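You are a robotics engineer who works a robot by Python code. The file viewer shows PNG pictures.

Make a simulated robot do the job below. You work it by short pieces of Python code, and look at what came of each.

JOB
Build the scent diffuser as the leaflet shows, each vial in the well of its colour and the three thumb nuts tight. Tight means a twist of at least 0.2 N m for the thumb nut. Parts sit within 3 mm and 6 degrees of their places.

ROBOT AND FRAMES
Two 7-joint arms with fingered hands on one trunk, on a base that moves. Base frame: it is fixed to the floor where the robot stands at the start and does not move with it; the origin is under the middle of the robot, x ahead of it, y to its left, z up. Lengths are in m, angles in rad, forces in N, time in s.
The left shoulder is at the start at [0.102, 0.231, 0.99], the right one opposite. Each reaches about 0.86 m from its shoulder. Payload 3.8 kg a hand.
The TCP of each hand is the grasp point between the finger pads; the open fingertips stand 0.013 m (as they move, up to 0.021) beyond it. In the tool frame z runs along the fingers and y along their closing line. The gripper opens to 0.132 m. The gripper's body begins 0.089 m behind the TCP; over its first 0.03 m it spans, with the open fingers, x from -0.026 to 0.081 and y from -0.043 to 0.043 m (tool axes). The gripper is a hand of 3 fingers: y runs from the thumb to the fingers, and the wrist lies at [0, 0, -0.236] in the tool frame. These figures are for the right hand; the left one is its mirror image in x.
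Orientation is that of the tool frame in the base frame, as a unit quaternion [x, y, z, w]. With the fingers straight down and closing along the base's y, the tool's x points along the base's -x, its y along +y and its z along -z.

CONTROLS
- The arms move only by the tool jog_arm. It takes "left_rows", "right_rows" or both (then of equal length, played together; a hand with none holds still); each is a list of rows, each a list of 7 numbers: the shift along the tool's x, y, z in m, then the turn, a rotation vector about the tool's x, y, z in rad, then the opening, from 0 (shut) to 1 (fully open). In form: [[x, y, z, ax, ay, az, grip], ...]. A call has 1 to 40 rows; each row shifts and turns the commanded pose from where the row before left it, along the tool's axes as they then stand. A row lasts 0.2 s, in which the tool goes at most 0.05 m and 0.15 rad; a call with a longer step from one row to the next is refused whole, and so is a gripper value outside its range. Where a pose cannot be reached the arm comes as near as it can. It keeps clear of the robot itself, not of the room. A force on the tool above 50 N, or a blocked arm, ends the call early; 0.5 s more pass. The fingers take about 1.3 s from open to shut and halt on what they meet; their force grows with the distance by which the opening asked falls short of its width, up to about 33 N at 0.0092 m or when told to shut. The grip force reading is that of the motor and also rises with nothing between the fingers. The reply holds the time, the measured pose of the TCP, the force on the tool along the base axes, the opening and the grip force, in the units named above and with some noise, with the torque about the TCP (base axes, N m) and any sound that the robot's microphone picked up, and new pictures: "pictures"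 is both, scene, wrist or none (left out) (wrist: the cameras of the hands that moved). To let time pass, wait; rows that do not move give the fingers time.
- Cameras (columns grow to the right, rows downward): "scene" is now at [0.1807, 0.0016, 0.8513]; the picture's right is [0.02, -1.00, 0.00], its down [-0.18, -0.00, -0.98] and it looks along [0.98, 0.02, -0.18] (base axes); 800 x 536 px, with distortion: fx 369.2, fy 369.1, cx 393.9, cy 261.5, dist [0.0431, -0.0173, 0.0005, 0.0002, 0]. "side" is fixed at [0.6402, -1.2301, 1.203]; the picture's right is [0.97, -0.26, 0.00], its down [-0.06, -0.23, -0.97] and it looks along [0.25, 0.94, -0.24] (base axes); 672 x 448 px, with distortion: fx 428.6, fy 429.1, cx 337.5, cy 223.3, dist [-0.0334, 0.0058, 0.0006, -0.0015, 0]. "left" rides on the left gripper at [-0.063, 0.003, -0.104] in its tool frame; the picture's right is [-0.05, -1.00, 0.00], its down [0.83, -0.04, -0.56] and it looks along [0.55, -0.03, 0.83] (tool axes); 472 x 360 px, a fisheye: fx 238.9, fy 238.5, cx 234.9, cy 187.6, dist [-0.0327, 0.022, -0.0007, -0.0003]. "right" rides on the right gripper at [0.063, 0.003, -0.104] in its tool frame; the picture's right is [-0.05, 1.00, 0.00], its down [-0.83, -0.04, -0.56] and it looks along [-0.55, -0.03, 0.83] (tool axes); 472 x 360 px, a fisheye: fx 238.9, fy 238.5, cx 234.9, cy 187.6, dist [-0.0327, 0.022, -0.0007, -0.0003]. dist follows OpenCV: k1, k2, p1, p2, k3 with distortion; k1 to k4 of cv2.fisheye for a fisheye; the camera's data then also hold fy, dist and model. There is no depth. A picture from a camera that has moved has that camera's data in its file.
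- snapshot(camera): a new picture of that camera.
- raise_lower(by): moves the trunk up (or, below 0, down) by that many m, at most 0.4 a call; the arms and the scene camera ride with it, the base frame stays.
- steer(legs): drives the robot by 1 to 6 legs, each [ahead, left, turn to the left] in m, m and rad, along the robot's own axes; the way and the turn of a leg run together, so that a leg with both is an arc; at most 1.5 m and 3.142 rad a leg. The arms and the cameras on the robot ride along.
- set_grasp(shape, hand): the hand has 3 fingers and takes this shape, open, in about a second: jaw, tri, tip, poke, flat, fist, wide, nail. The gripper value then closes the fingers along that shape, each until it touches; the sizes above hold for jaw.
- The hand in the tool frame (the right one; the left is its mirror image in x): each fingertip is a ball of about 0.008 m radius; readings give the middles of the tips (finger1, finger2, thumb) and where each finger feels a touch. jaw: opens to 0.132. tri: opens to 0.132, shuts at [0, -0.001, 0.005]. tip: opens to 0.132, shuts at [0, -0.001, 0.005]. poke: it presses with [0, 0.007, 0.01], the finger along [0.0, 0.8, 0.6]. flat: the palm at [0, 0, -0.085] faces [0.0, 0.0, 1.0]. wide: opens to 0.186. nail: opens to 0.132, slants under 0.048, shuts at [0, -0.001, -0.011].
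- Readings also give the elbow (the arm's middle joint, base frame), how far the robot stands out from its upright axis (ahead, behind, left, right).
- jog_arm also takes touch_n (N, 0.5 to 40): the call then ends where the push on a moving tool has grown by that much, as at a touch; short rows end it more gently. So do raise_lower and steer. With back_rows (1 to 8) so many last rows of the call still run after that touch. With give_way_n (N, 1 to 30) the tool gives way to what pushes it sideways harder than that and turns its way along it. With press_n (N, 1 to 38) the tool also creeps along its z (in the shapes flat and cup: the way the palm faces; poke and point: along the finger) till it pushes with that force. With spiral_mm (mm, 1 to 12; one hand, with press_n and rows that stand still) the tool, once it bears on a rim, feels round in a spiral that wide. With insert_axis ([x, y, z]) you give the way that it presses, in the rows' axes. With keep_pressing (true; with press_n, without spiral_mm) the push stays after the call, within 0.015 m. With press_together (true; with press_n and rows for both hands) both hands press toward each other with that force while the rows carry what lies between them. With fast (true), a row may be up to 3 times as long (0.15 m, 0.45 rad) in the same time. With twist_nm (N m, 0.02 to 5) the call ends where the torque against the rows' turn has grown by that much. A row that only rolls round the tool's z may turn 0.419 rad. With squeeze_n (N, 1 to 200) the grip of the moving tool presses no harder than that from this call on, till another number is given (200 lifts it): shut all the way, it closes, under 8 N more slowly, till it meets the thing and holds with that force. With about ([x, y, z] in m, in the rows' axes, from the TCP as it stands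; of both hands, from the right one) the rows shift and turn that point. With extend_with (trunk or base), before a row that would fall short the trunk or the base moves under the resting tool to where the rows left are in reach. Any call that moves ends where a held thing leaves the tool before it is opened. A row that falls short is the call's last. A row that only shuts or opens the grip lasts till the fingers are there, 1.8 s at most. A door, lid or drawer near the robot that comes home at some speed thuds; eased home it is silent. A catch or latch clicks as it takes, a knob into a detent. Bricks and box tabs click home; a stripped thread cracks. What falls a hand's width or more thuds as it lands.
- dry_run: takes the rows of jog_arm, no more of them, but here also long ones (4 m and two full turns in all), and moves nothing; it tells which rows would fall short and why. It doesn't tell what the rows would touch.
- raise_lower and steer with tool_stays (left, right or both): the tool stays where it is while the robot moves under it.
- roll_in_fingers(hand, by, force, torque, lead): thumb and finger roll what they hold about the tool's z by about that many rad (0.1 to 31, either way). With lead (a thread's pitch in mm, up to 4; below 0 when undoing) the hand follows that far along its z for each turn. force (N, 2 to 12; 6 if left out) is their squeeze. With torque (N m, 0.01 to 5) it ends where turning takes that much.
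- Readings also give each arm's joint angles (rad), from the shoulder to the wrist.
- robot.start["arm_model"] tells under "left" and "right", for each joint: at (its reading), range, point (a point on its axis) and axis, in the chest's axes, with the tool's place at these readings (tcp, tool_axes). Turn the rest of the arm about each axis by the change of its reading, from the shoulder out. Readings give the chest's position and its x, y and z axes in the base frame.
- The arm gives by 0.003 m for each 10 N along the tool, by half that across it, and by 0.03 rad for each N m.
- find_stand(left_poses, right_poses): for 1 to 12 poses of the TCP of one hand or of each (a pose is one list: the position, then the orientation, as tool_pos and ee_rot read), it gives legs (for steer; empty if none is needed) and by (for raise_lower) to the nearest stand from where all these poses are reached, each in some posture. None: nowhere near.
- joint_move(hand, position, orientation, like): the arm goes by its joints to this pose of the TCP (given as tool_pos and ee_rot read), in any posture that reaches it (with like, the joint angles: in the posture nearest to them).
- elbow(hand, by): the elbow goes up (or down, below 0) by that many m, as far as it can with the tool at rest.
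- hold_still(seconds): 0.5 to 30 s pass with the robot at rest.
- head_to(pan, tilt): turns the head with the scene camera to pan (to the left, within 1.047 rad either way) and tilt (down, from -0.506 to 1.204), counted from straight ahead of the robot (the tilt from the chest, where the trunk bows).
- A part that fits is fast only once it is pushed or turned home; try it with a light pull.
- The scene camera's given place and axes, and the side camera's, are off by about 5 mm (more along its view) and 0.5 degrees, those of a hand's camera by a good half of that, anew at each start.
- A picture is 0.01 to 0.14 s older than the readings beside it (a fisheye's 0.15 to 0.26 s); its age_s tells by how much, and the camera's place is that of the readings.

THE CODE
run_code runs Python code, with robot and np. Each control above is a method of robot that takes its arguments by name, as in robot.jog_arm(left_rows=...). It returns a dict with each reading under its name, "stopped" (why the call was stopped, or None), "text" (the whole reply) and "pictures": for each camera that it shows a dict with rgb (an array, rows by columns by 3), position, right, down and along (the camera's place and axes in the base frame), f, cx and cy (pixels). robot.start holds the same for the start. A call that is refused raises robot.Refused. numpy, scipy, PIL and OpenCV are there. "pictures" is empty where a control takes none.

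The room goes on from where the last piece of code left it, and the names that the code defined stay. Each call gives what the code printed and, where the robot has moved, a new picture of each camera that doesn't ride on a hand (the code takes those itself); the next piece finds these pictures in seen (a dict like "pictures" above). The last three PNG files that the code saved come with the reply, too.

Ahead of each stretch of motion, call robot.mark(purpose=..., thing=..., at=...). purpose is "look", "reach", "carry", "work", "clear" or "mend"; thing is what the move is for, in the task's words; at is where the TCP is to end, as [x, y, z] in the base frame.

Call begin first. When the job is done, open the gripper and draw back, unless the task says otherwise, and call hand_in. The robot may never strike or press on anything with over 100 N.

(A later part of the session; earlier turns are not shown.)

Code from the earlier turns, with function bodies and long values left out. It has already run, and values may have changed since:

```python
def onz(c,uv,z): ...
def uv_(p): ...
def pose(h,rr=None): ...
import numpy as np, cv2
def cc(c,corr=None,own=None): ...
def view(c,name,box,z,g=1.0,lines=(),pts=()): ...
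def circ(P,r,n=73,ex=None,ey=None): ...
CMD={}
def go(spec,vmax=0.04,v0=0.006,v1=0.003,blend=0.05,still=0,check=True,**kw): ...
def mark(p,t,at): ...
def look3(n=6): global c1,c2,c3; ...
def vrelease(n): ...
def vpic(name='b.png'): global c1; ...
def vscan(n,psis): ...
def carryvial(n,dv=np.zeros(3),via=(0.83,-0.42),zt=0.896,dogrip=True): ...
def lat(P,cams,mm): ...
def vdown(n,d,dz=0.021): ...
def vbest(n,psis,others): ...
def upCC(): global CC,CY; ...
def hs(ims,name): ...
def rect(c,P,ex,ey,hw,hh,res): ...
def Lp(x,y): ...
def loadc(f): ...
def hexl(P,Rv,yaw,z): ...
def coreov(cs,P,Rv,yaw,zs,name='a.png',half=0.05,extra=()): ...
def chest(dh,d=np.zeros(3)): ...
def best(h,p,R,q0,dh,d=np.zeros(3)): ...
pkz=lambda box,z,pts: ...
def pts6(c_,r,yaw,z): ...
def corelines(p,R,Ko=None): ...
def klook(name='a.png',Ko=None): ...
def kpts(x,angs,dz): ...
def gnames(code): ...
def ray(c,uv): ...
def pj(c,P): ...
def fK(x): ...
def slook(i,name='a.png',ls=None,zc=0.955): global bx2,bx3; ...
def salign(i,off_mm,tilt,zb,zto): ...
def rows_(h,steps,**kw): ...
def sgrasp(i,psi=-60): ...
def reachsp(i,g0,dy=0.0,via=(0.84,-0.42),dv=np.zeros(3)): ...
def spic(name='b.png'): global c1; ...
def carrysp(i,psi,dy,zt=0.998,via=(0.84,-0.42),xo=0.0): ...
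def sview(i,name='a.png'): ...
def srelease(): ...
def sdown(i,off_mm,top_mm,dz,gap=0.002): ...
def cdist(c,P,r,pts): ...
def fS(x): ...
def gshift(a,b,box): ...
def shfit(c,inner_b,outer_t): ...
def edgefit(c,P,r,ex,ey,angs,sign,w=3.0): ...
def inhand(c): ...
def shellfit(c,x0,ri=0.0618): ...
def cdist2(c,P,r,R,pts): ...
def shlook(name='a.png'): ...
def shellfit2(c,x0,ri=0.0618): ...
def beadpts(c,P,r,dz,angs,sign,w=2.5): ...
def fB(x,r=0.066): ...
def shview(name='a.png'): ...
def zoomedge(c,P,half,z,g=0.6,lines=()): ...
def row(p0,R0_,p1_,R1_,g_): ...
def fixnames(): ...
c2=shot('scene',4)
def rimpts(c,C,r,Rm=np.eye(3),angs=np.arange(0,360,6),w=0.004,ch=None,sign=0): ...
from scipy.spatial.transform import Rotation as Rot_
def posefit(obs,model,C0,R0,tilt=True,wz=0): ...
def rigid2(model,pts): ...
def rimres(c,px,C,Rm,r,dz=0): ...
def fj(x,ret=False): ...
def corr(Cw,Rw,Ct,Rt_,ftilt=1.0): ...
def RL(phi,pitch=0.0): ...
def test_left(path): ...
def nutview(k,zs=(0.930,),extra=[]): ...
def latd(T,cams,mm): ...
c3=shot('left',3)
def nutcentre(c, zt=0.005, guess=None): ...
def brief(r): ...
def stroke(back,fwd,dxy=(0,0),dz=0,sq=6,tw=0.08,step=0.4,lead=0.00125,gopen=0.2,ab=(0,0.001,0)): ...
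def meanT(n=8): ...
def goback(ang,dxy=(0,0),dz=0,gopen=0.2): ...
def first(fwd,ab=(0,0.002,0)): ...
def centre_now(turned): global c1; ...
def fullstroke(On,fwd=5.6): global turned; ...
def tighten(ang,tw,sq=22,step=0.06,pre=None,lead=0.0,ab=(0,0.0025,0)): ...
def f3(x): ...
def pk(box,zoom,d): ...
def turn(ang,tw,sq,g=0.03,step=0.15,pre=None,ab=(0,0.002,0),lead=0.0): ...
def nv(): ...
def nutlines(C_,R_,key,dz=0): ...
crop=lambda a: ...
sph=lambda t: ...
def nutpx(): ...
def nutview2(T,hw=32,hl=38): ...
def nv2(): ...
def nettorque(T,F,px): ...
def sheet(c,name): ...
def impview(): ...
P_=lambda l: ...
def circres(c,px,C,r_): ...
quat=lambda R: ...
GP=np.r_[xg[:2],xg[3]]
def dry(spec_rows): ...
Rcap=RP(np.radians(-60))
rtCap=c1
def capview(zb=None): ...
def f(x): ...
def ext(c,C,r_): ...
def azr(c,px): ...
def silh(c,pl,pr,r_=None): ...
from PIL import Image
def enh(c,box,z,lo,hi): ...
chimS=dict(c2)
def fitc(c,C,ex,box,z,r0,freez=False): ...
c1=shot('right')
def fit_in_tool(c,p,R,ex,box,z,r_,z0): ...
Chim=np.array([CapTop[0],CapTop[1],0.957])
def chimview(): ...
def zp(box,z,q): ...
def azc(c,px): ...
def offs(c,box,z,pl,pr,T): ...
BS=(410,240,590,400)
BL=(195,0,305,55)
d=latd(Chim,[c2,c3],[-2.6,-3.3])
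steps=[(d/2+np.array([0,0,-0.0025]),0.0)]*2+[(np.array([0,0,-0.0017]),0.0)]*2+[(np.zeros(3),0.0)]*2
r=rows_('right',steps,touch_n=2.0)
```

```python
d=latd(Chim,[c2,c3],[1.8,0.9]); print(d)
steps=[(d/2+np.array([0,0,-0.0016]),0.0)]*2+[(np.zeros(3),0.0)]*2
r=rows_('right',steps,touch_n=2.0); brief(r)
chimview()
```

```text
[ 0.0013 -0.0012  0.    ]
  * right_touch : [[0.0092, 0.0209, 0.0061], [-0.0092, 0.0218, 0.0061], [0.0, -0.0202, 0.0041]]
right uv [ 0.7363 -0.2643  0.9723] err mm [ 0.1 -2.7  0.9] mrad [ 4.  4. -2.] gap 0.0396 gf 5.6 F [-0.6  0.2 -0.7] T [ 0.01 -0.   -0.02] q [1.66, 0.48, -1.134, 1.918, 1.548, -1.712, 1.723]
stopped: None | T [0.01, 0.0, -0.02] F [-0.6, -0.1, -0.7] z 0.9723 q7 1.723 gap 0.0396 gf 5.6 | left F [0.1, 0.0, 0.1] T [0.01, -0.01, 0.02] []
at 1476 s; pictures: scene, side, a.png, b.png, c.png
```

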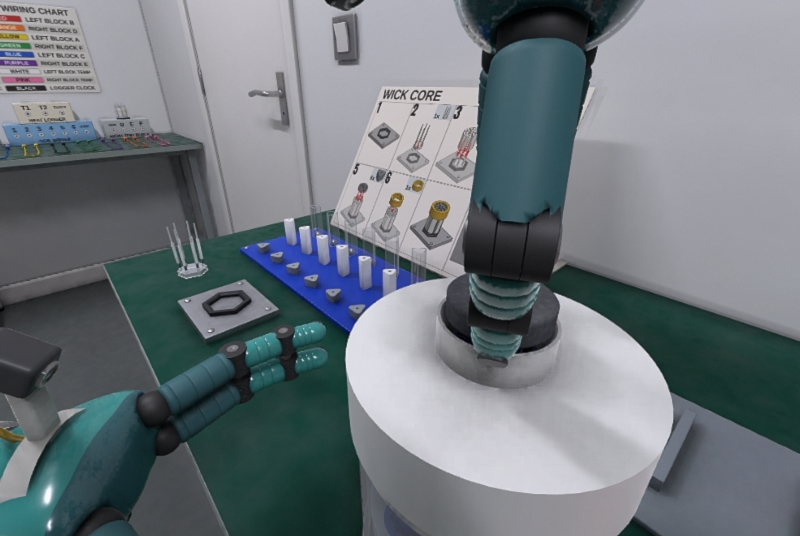

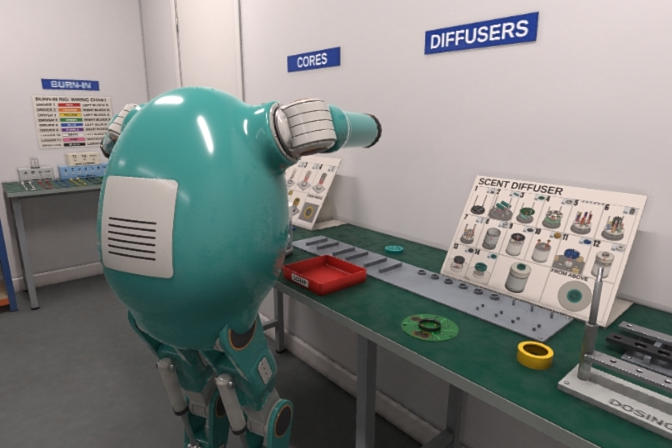

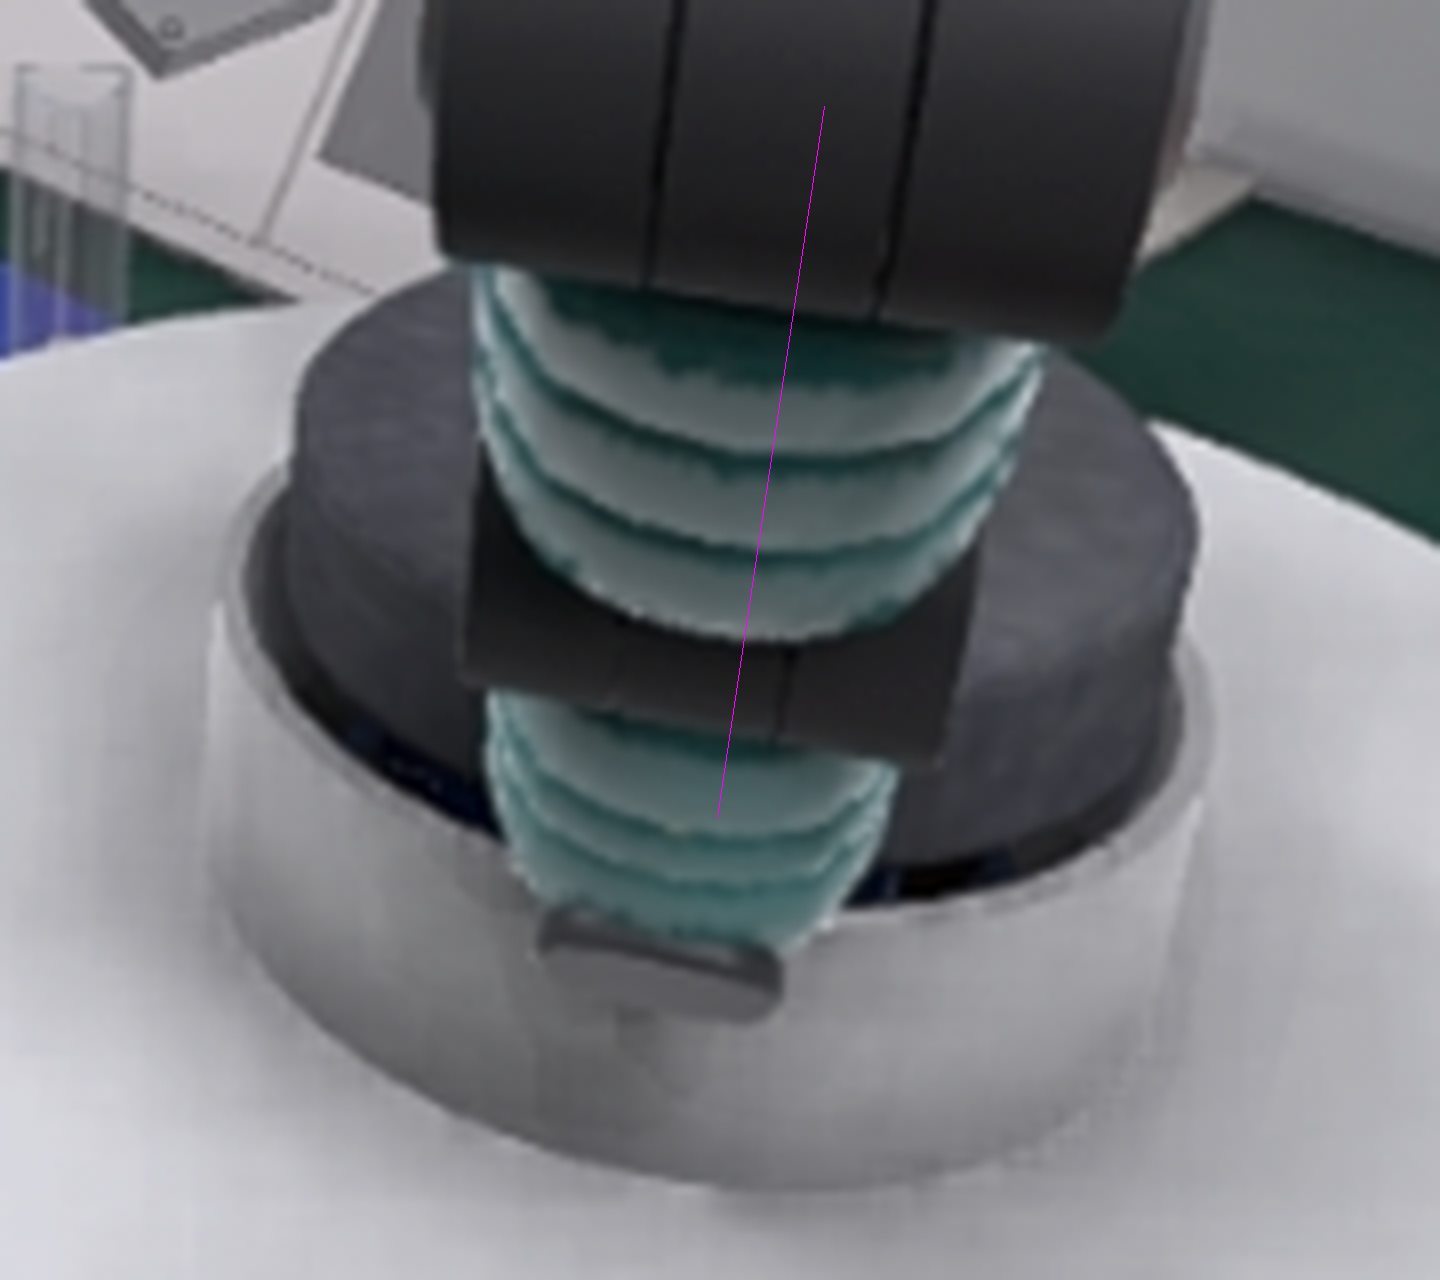

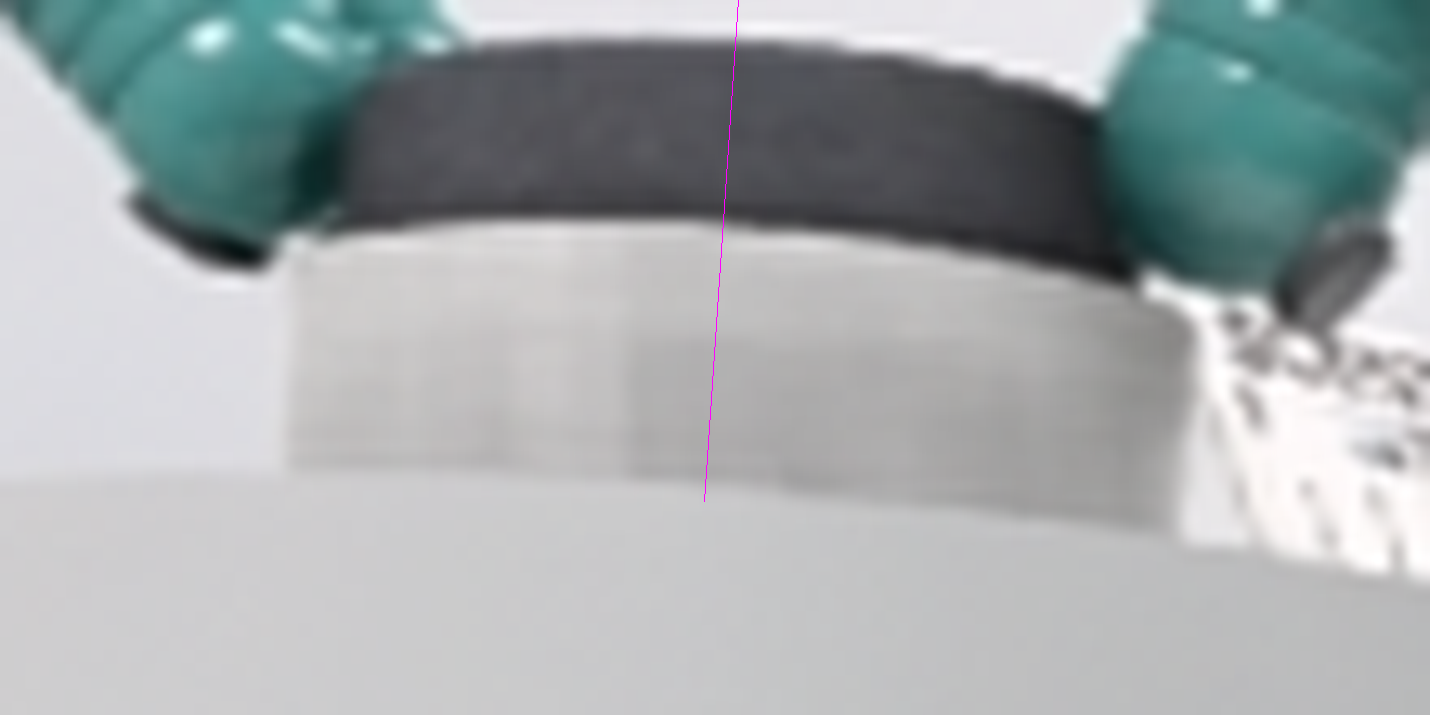

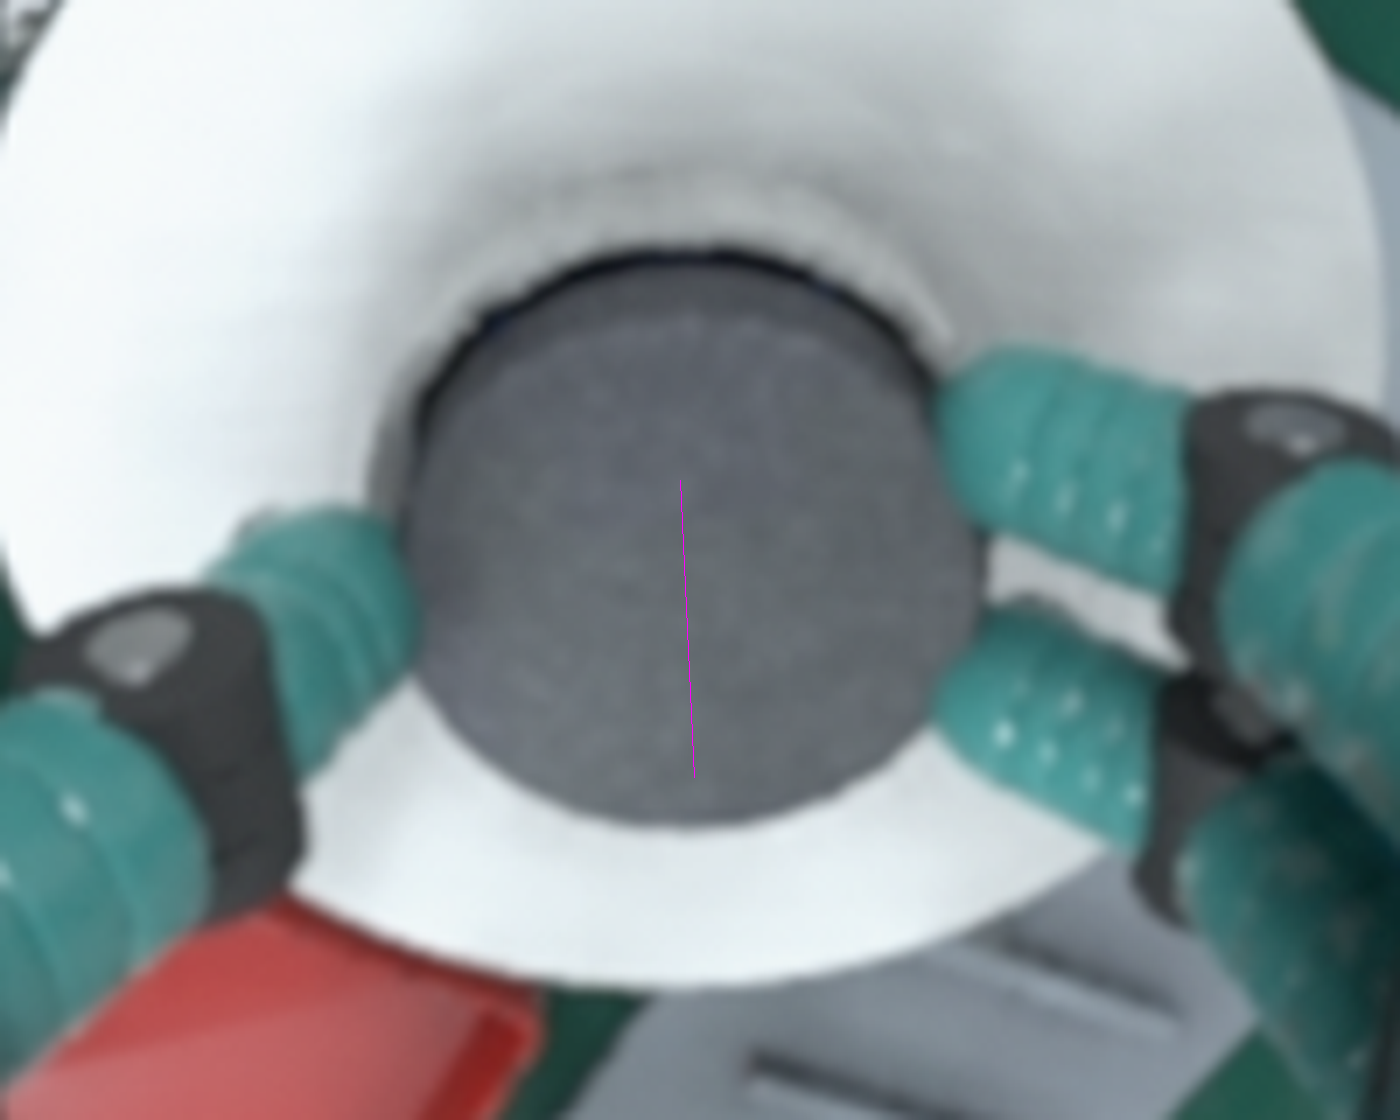

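```python
for nm,pl,pr in (('inner',(243,570),(1184,735)),('pad',(286,570),(1172,670)),('padtop',(294,440),(1197,550))):
    print('scene',nm,np.round(offs(c2,BS,8,pl,pr,Chim),2))
for nm,pl,pr in (('outer',(295,270),(1196,335)),('pad',(338,205),(1143,272))):
    print('left',nm,np.round(offs(c3,BL,13,pl,pr,Chim),2))
```

```text
scene inner [-1.91 24.57]
scene pad [-1.31 22.8 ]
scene padtop [-1.38 22.77]
left outer [ 1.83 26.52]
left pad [ 1.28 23.67]
at 1476 s; pictures: none, as the robot has not moved
```

```python
d=latd(Chim,[c2,c3],[-0.4,0.5]); print(d)
steps=[(d+np.array([0,0,-0.0008]),0.0)]+[(np.array([0,0,-0.001]),0.0)]*7+[(np.zeros(3),0.0)]*2
r=rows_('right',steps,touch_n=1.5); brief(r)
chimview()
```

```text
[-0.0007 -0.0003  0.    ]
STOPPED: stopped in row 5 (right hand): the force on the tool changed by as much as was asked; the commanded pose now lies on the row's line, as far along as the tool got
  * right_touch : [[0.0102, 0.022, 0.0072], [-0.0097, 0.0224, 0.0057], [-0.0007, -0.022, 0.0048]]
  * stopped in row 5 (right hand) : the force on the tool changed by as much as was asked; the commanded pose now lies on the row's line, as far along as the tool got
right uv [ 0.7354 -0.2626  0.9701] err mm [ 0.1 -1.1  6.5] mrad [ 4.  4. -4.] gap 0.0396 gf 5.2 F [-0.4 -0.   0.7] T [-0.    0.01  0.01] q [1.656, 0.478, -1.138, 1.92, 1.541, -1.709, 1.724]
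stopped: stopped in row 5 (right hand): the force on the tool changed by as much as was asked; the commanded pose now lies on the row's line, as far along as the tool got | T [-0.01, 0.01, 0.01] F [-0.4, -0.2, 0.7] z 0.9701 q7 1.724 gap 0.0396 gf 5.2 | left F [-0.2, -0.3, 0.3] T [0.01, -0.01, 0.01] []
at 1478 s; pictures: scene, side, a.png, b.png, c.png
```

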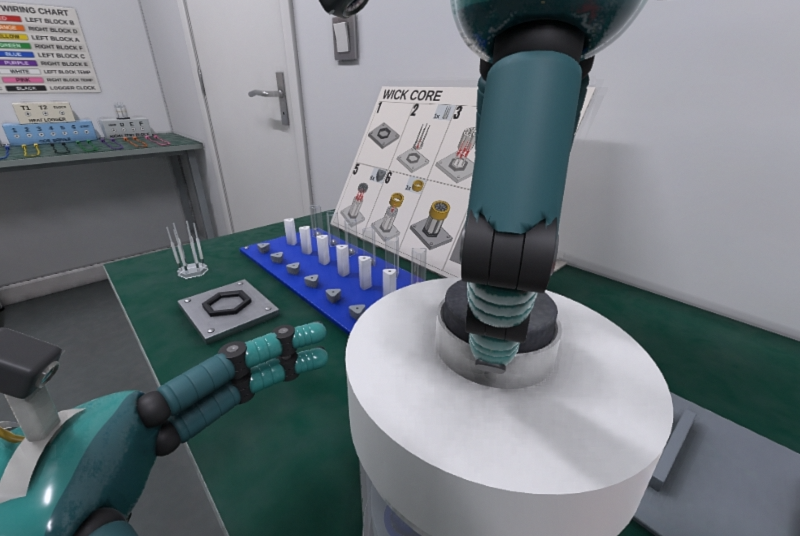

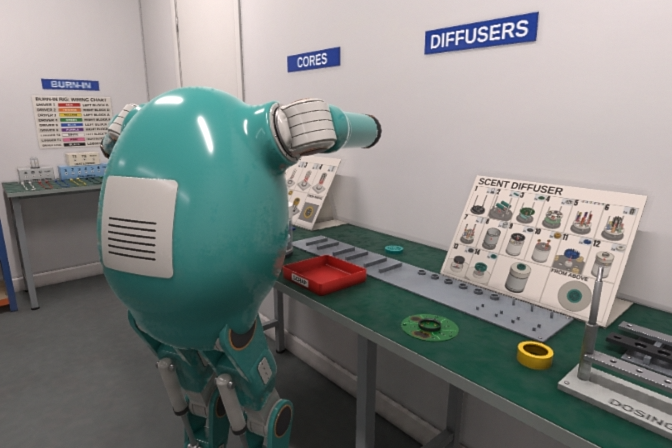

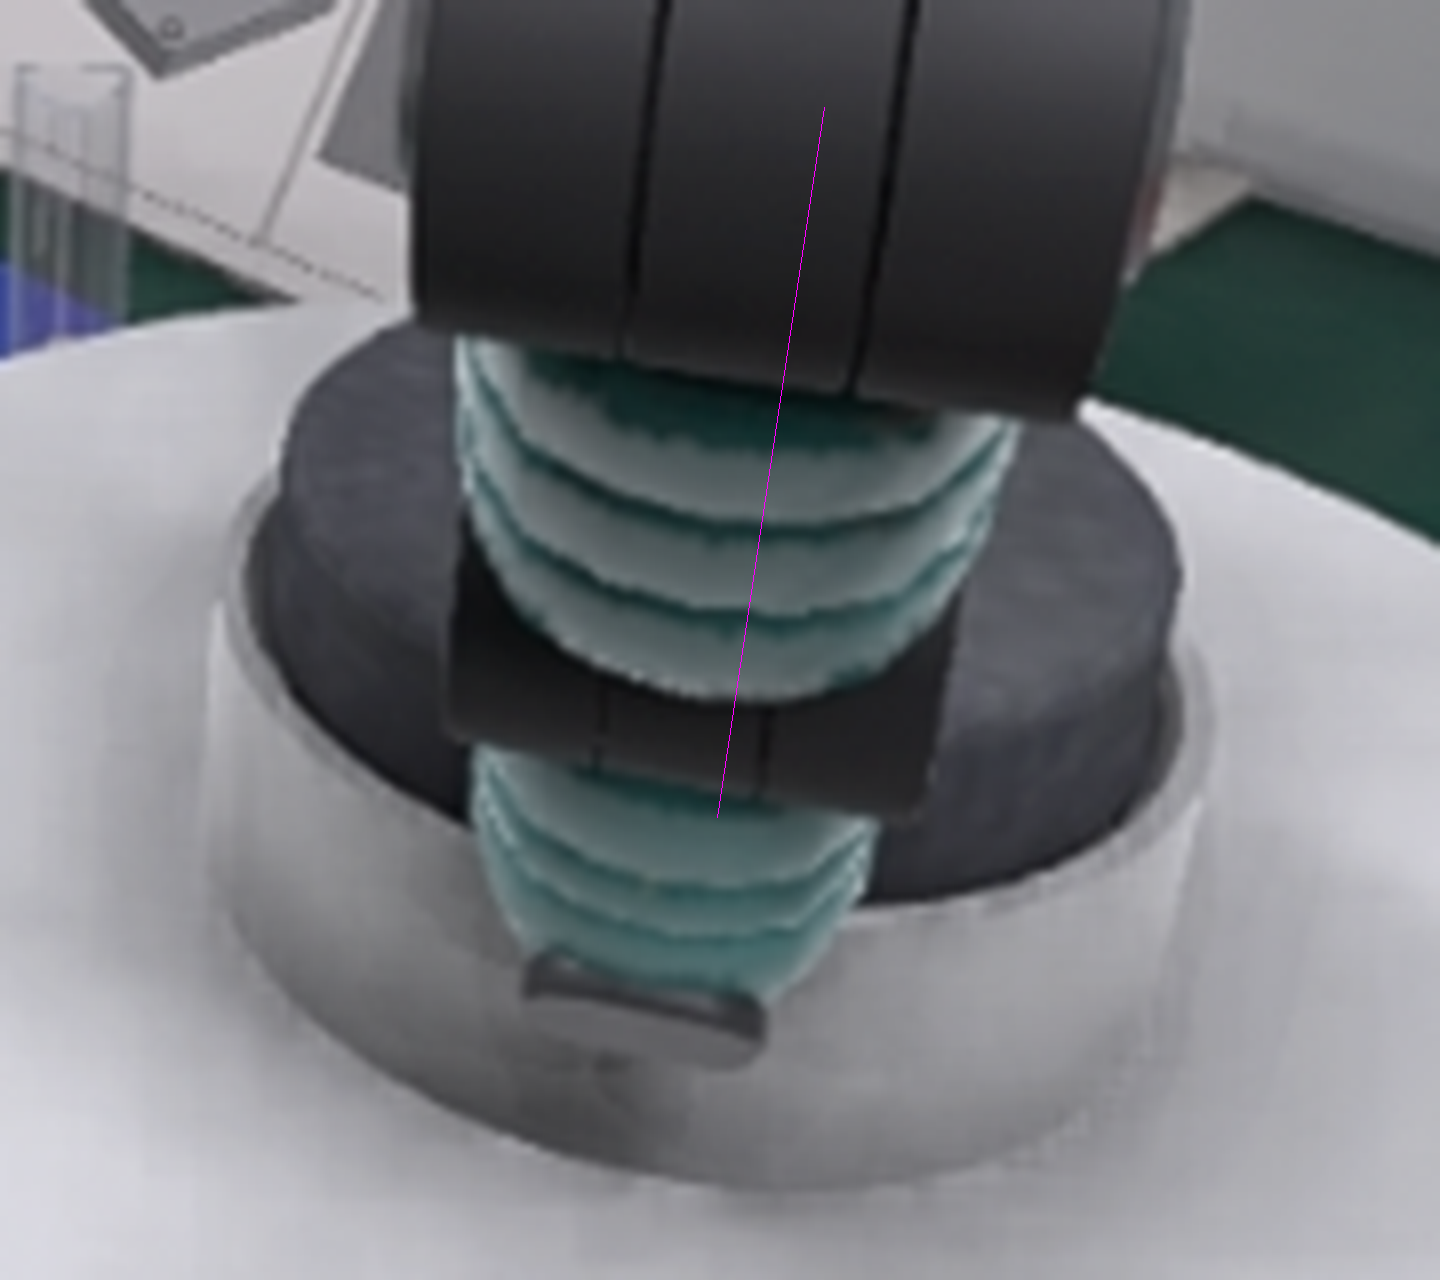

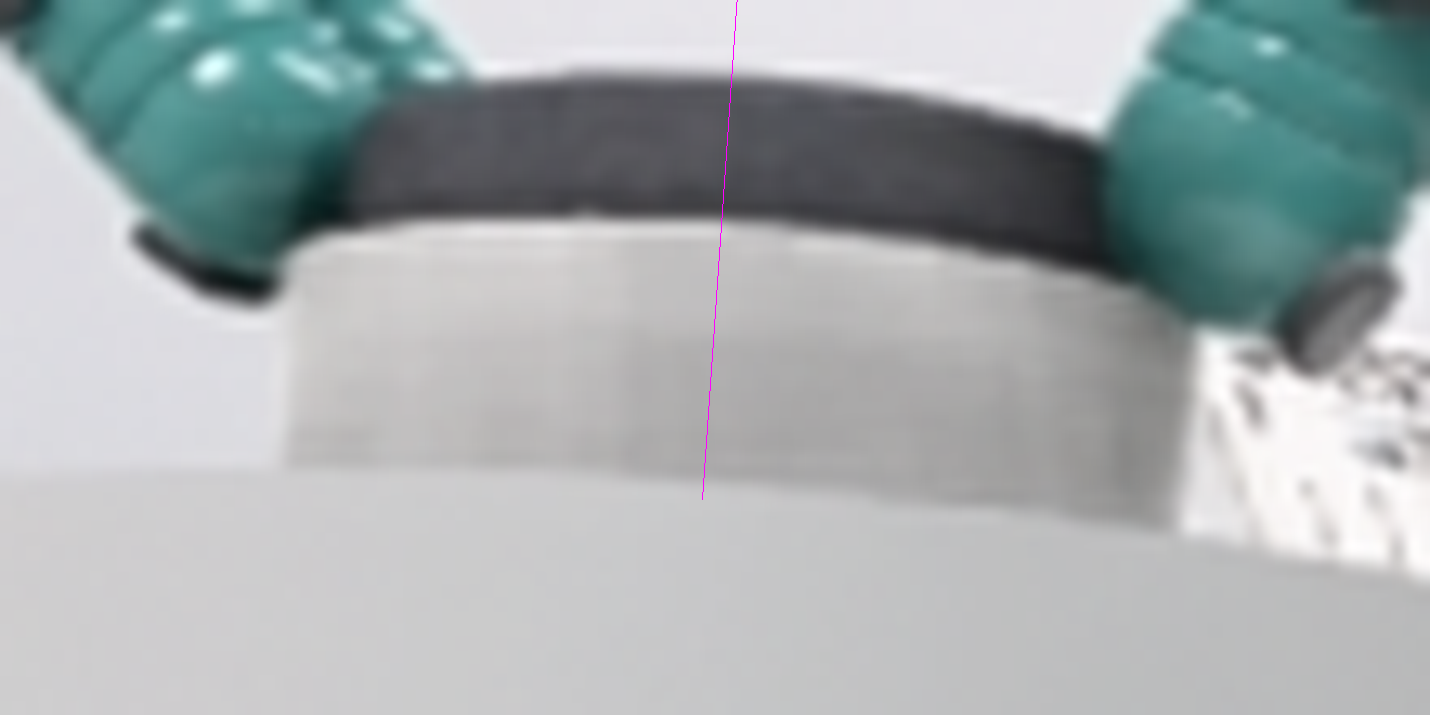

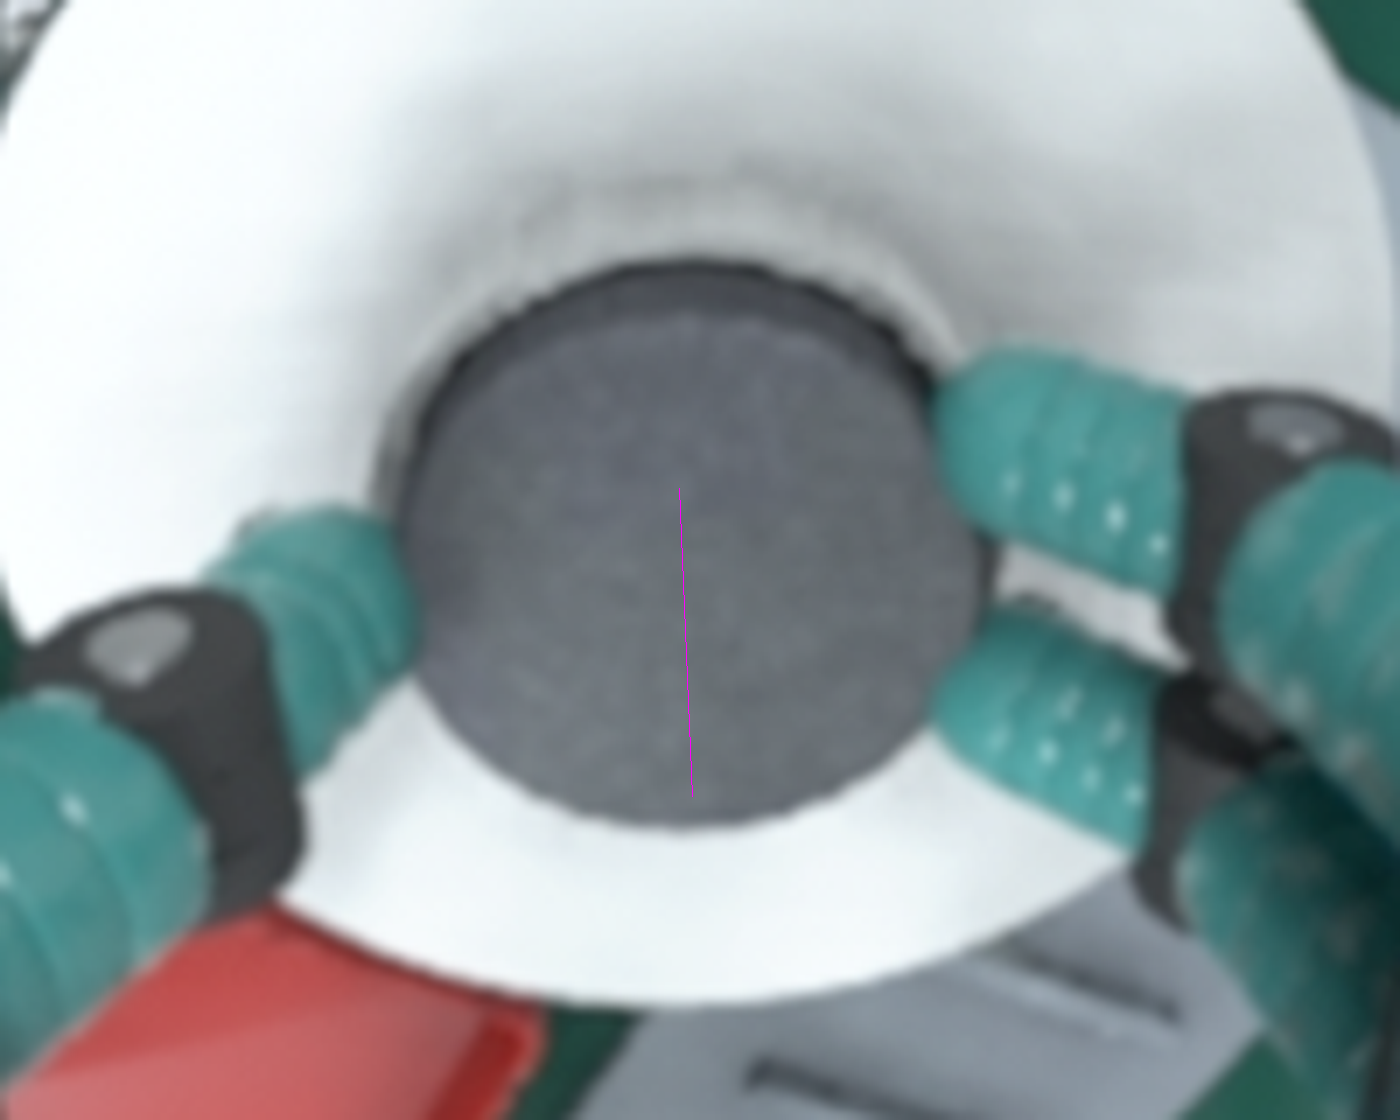

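```python
mark('clear','filter pad',pose('right')[0]+[0,0,0.02])
r=rows_('right',[(np.zeros(3),0.335),(np.zeros(3),0.37),(np.array([0,0,0.002]),0.42),(np.array([0,0,0.006]),0.47),(np.array([0,0,0.006]),0.50)]); brief(r)
chimview()
```

```text
right uv [ 0.7339 -0.2625  0.9858] err mm [-1.5  0.1  1.7] mrad [0. 0. 0.] gap 0.0652 gf 0.1 F [ 0.3 -0.7  0.4] T [-0.   -0.05 -0.01] q [1.677, 0.48, -1.115, 1.916, 1.569, -1.726, 1.728]
stopped: None | T [0.02, -0.05, -0.01] F [0.6, -0.5, 0.4] z 0.9858 q7 1.728 gap 0.0652 gf 0.1 | left F [0.1, -0.8, -0.6] T [-0.03, 0.0, 0.03] []
at 1480 s; pictures: scene, side, a.png, b.png, c.png
```

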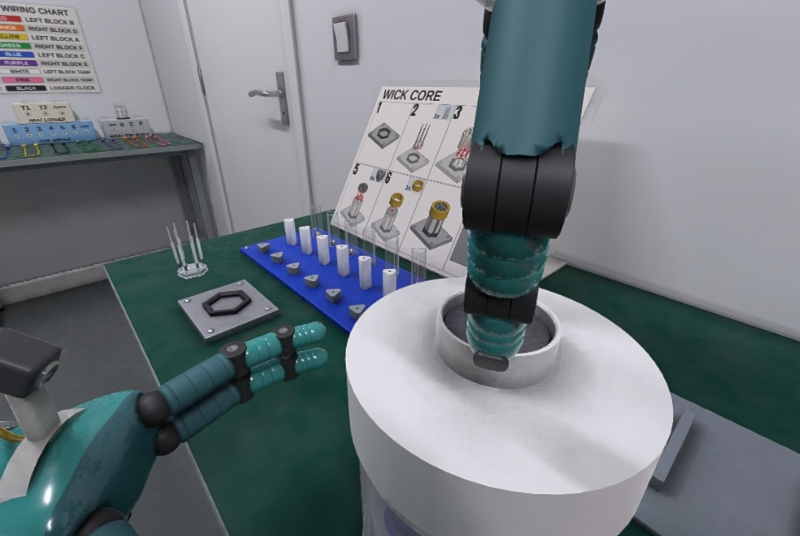

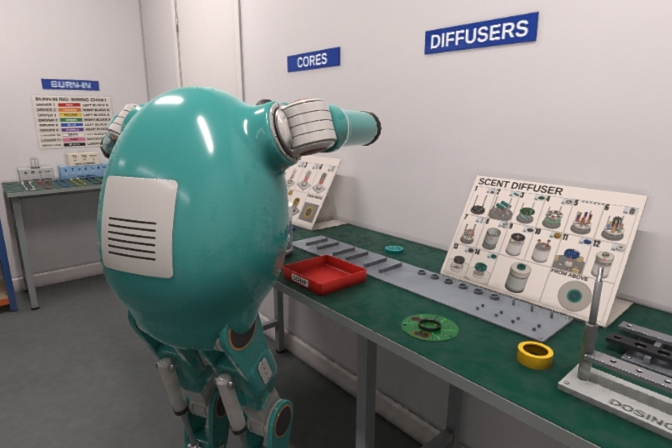

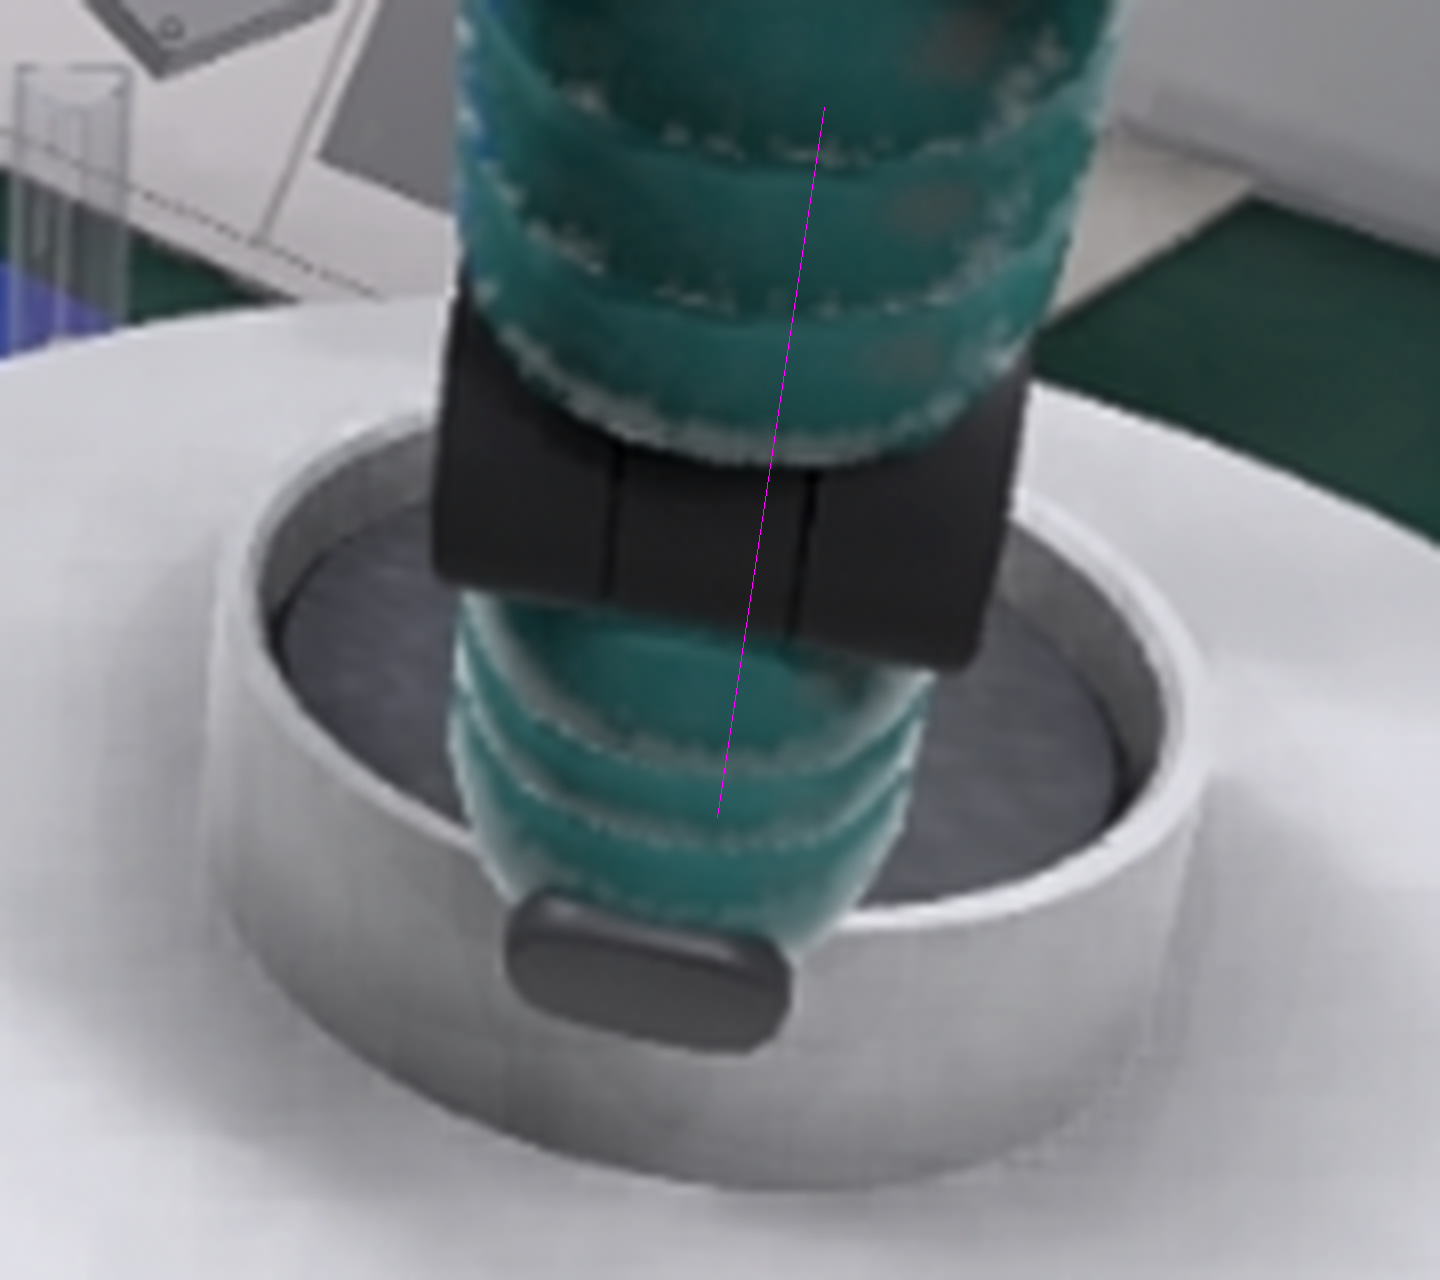

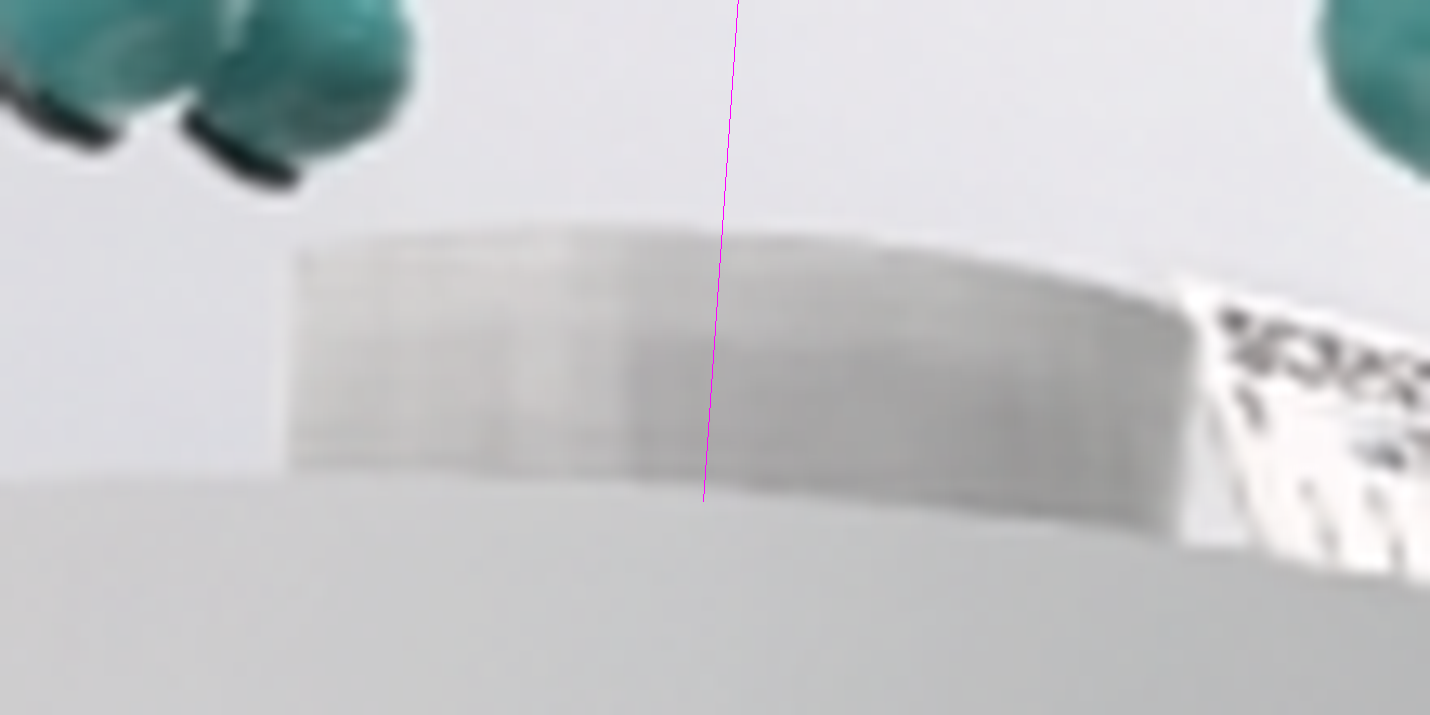

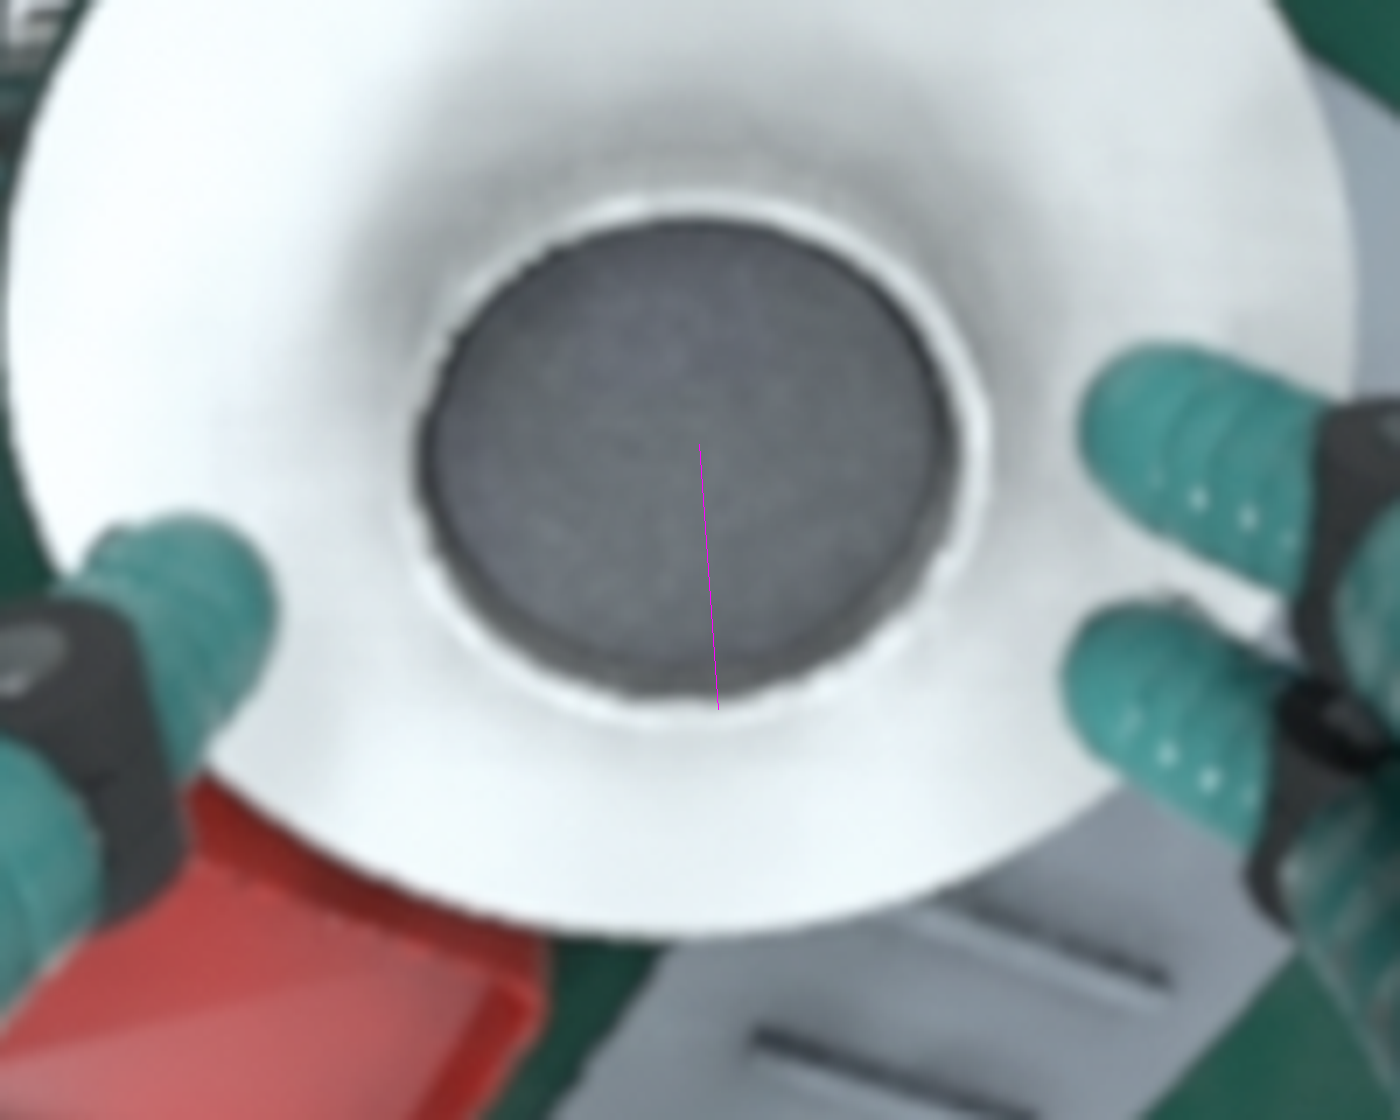

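```python
GP1=onz(cc(rtCap),np.array([507/3,696/3]),0.7915).ravel(); print(uv_(GP1),uv_(GP))
p0,R0=CMD['right']
tgt=GP1-Rcap@np.array([0,0.003,0]); tgt[2]=0.832
Rg=Rcap@Rot_.from_rotvec([-0.012,0,0]).as_matrix()
mark('reach','grille',np.r_[tgt[:2],0.796])
w2=p0+0.25*(tgt-p0); w2[2]=0.99
w3=p0+0.8*(tgt-p0); w3[2]=0.895
r=go({'right':[(w2,Rcap,0.53),(w3,Rg,0.55),(tgt,Rg,0.55)]},vmax=0.04,v0=0.008,v1=0.004,still=2); brief(r)
look3()
lnG=[circ(GP1,0.0298),circ(np.r_[GP1[:2],0.7805],0.0298)]
view(c1,'a.png',(140,80,340,240),7,0.7,lines=lnG)
a=view(chimS,None,(420,275,580,395),8,0.8); b=view(c2,None,(420,275,580,395),8,0.8)
Image.fromarray(np.vstack([a[:700],b[:700]])).save('b.png')
```

```text
[ 1.06   -0.4919  0.7915] [ 1.0572 -0.4905  0.7915]
right uv [ 1.0591 -0.4924  0.8353] err mm [1.7 1.  3.3] mrad [-4. -5. 10.] gap 0.0708 gf 0.1 F [-0.5  0.5  0.4] T [ 0.02  0.02 -0.03] q [1.201, 1.094, -1.094, 1.496, 1.41, -1.41, 0.593]
stopped: None | T [0.01, 0.03, -0.03] F [-0.7, 0.2, 0.4] z 0.8353 q7 0.593 gap 0.0708 gf 0.1 | left F [0.1, -0.8, 0.1] T [0.03, -0.02, 0.0] []
at 1483 s; pictures: scene, side, a.png, b.png
```

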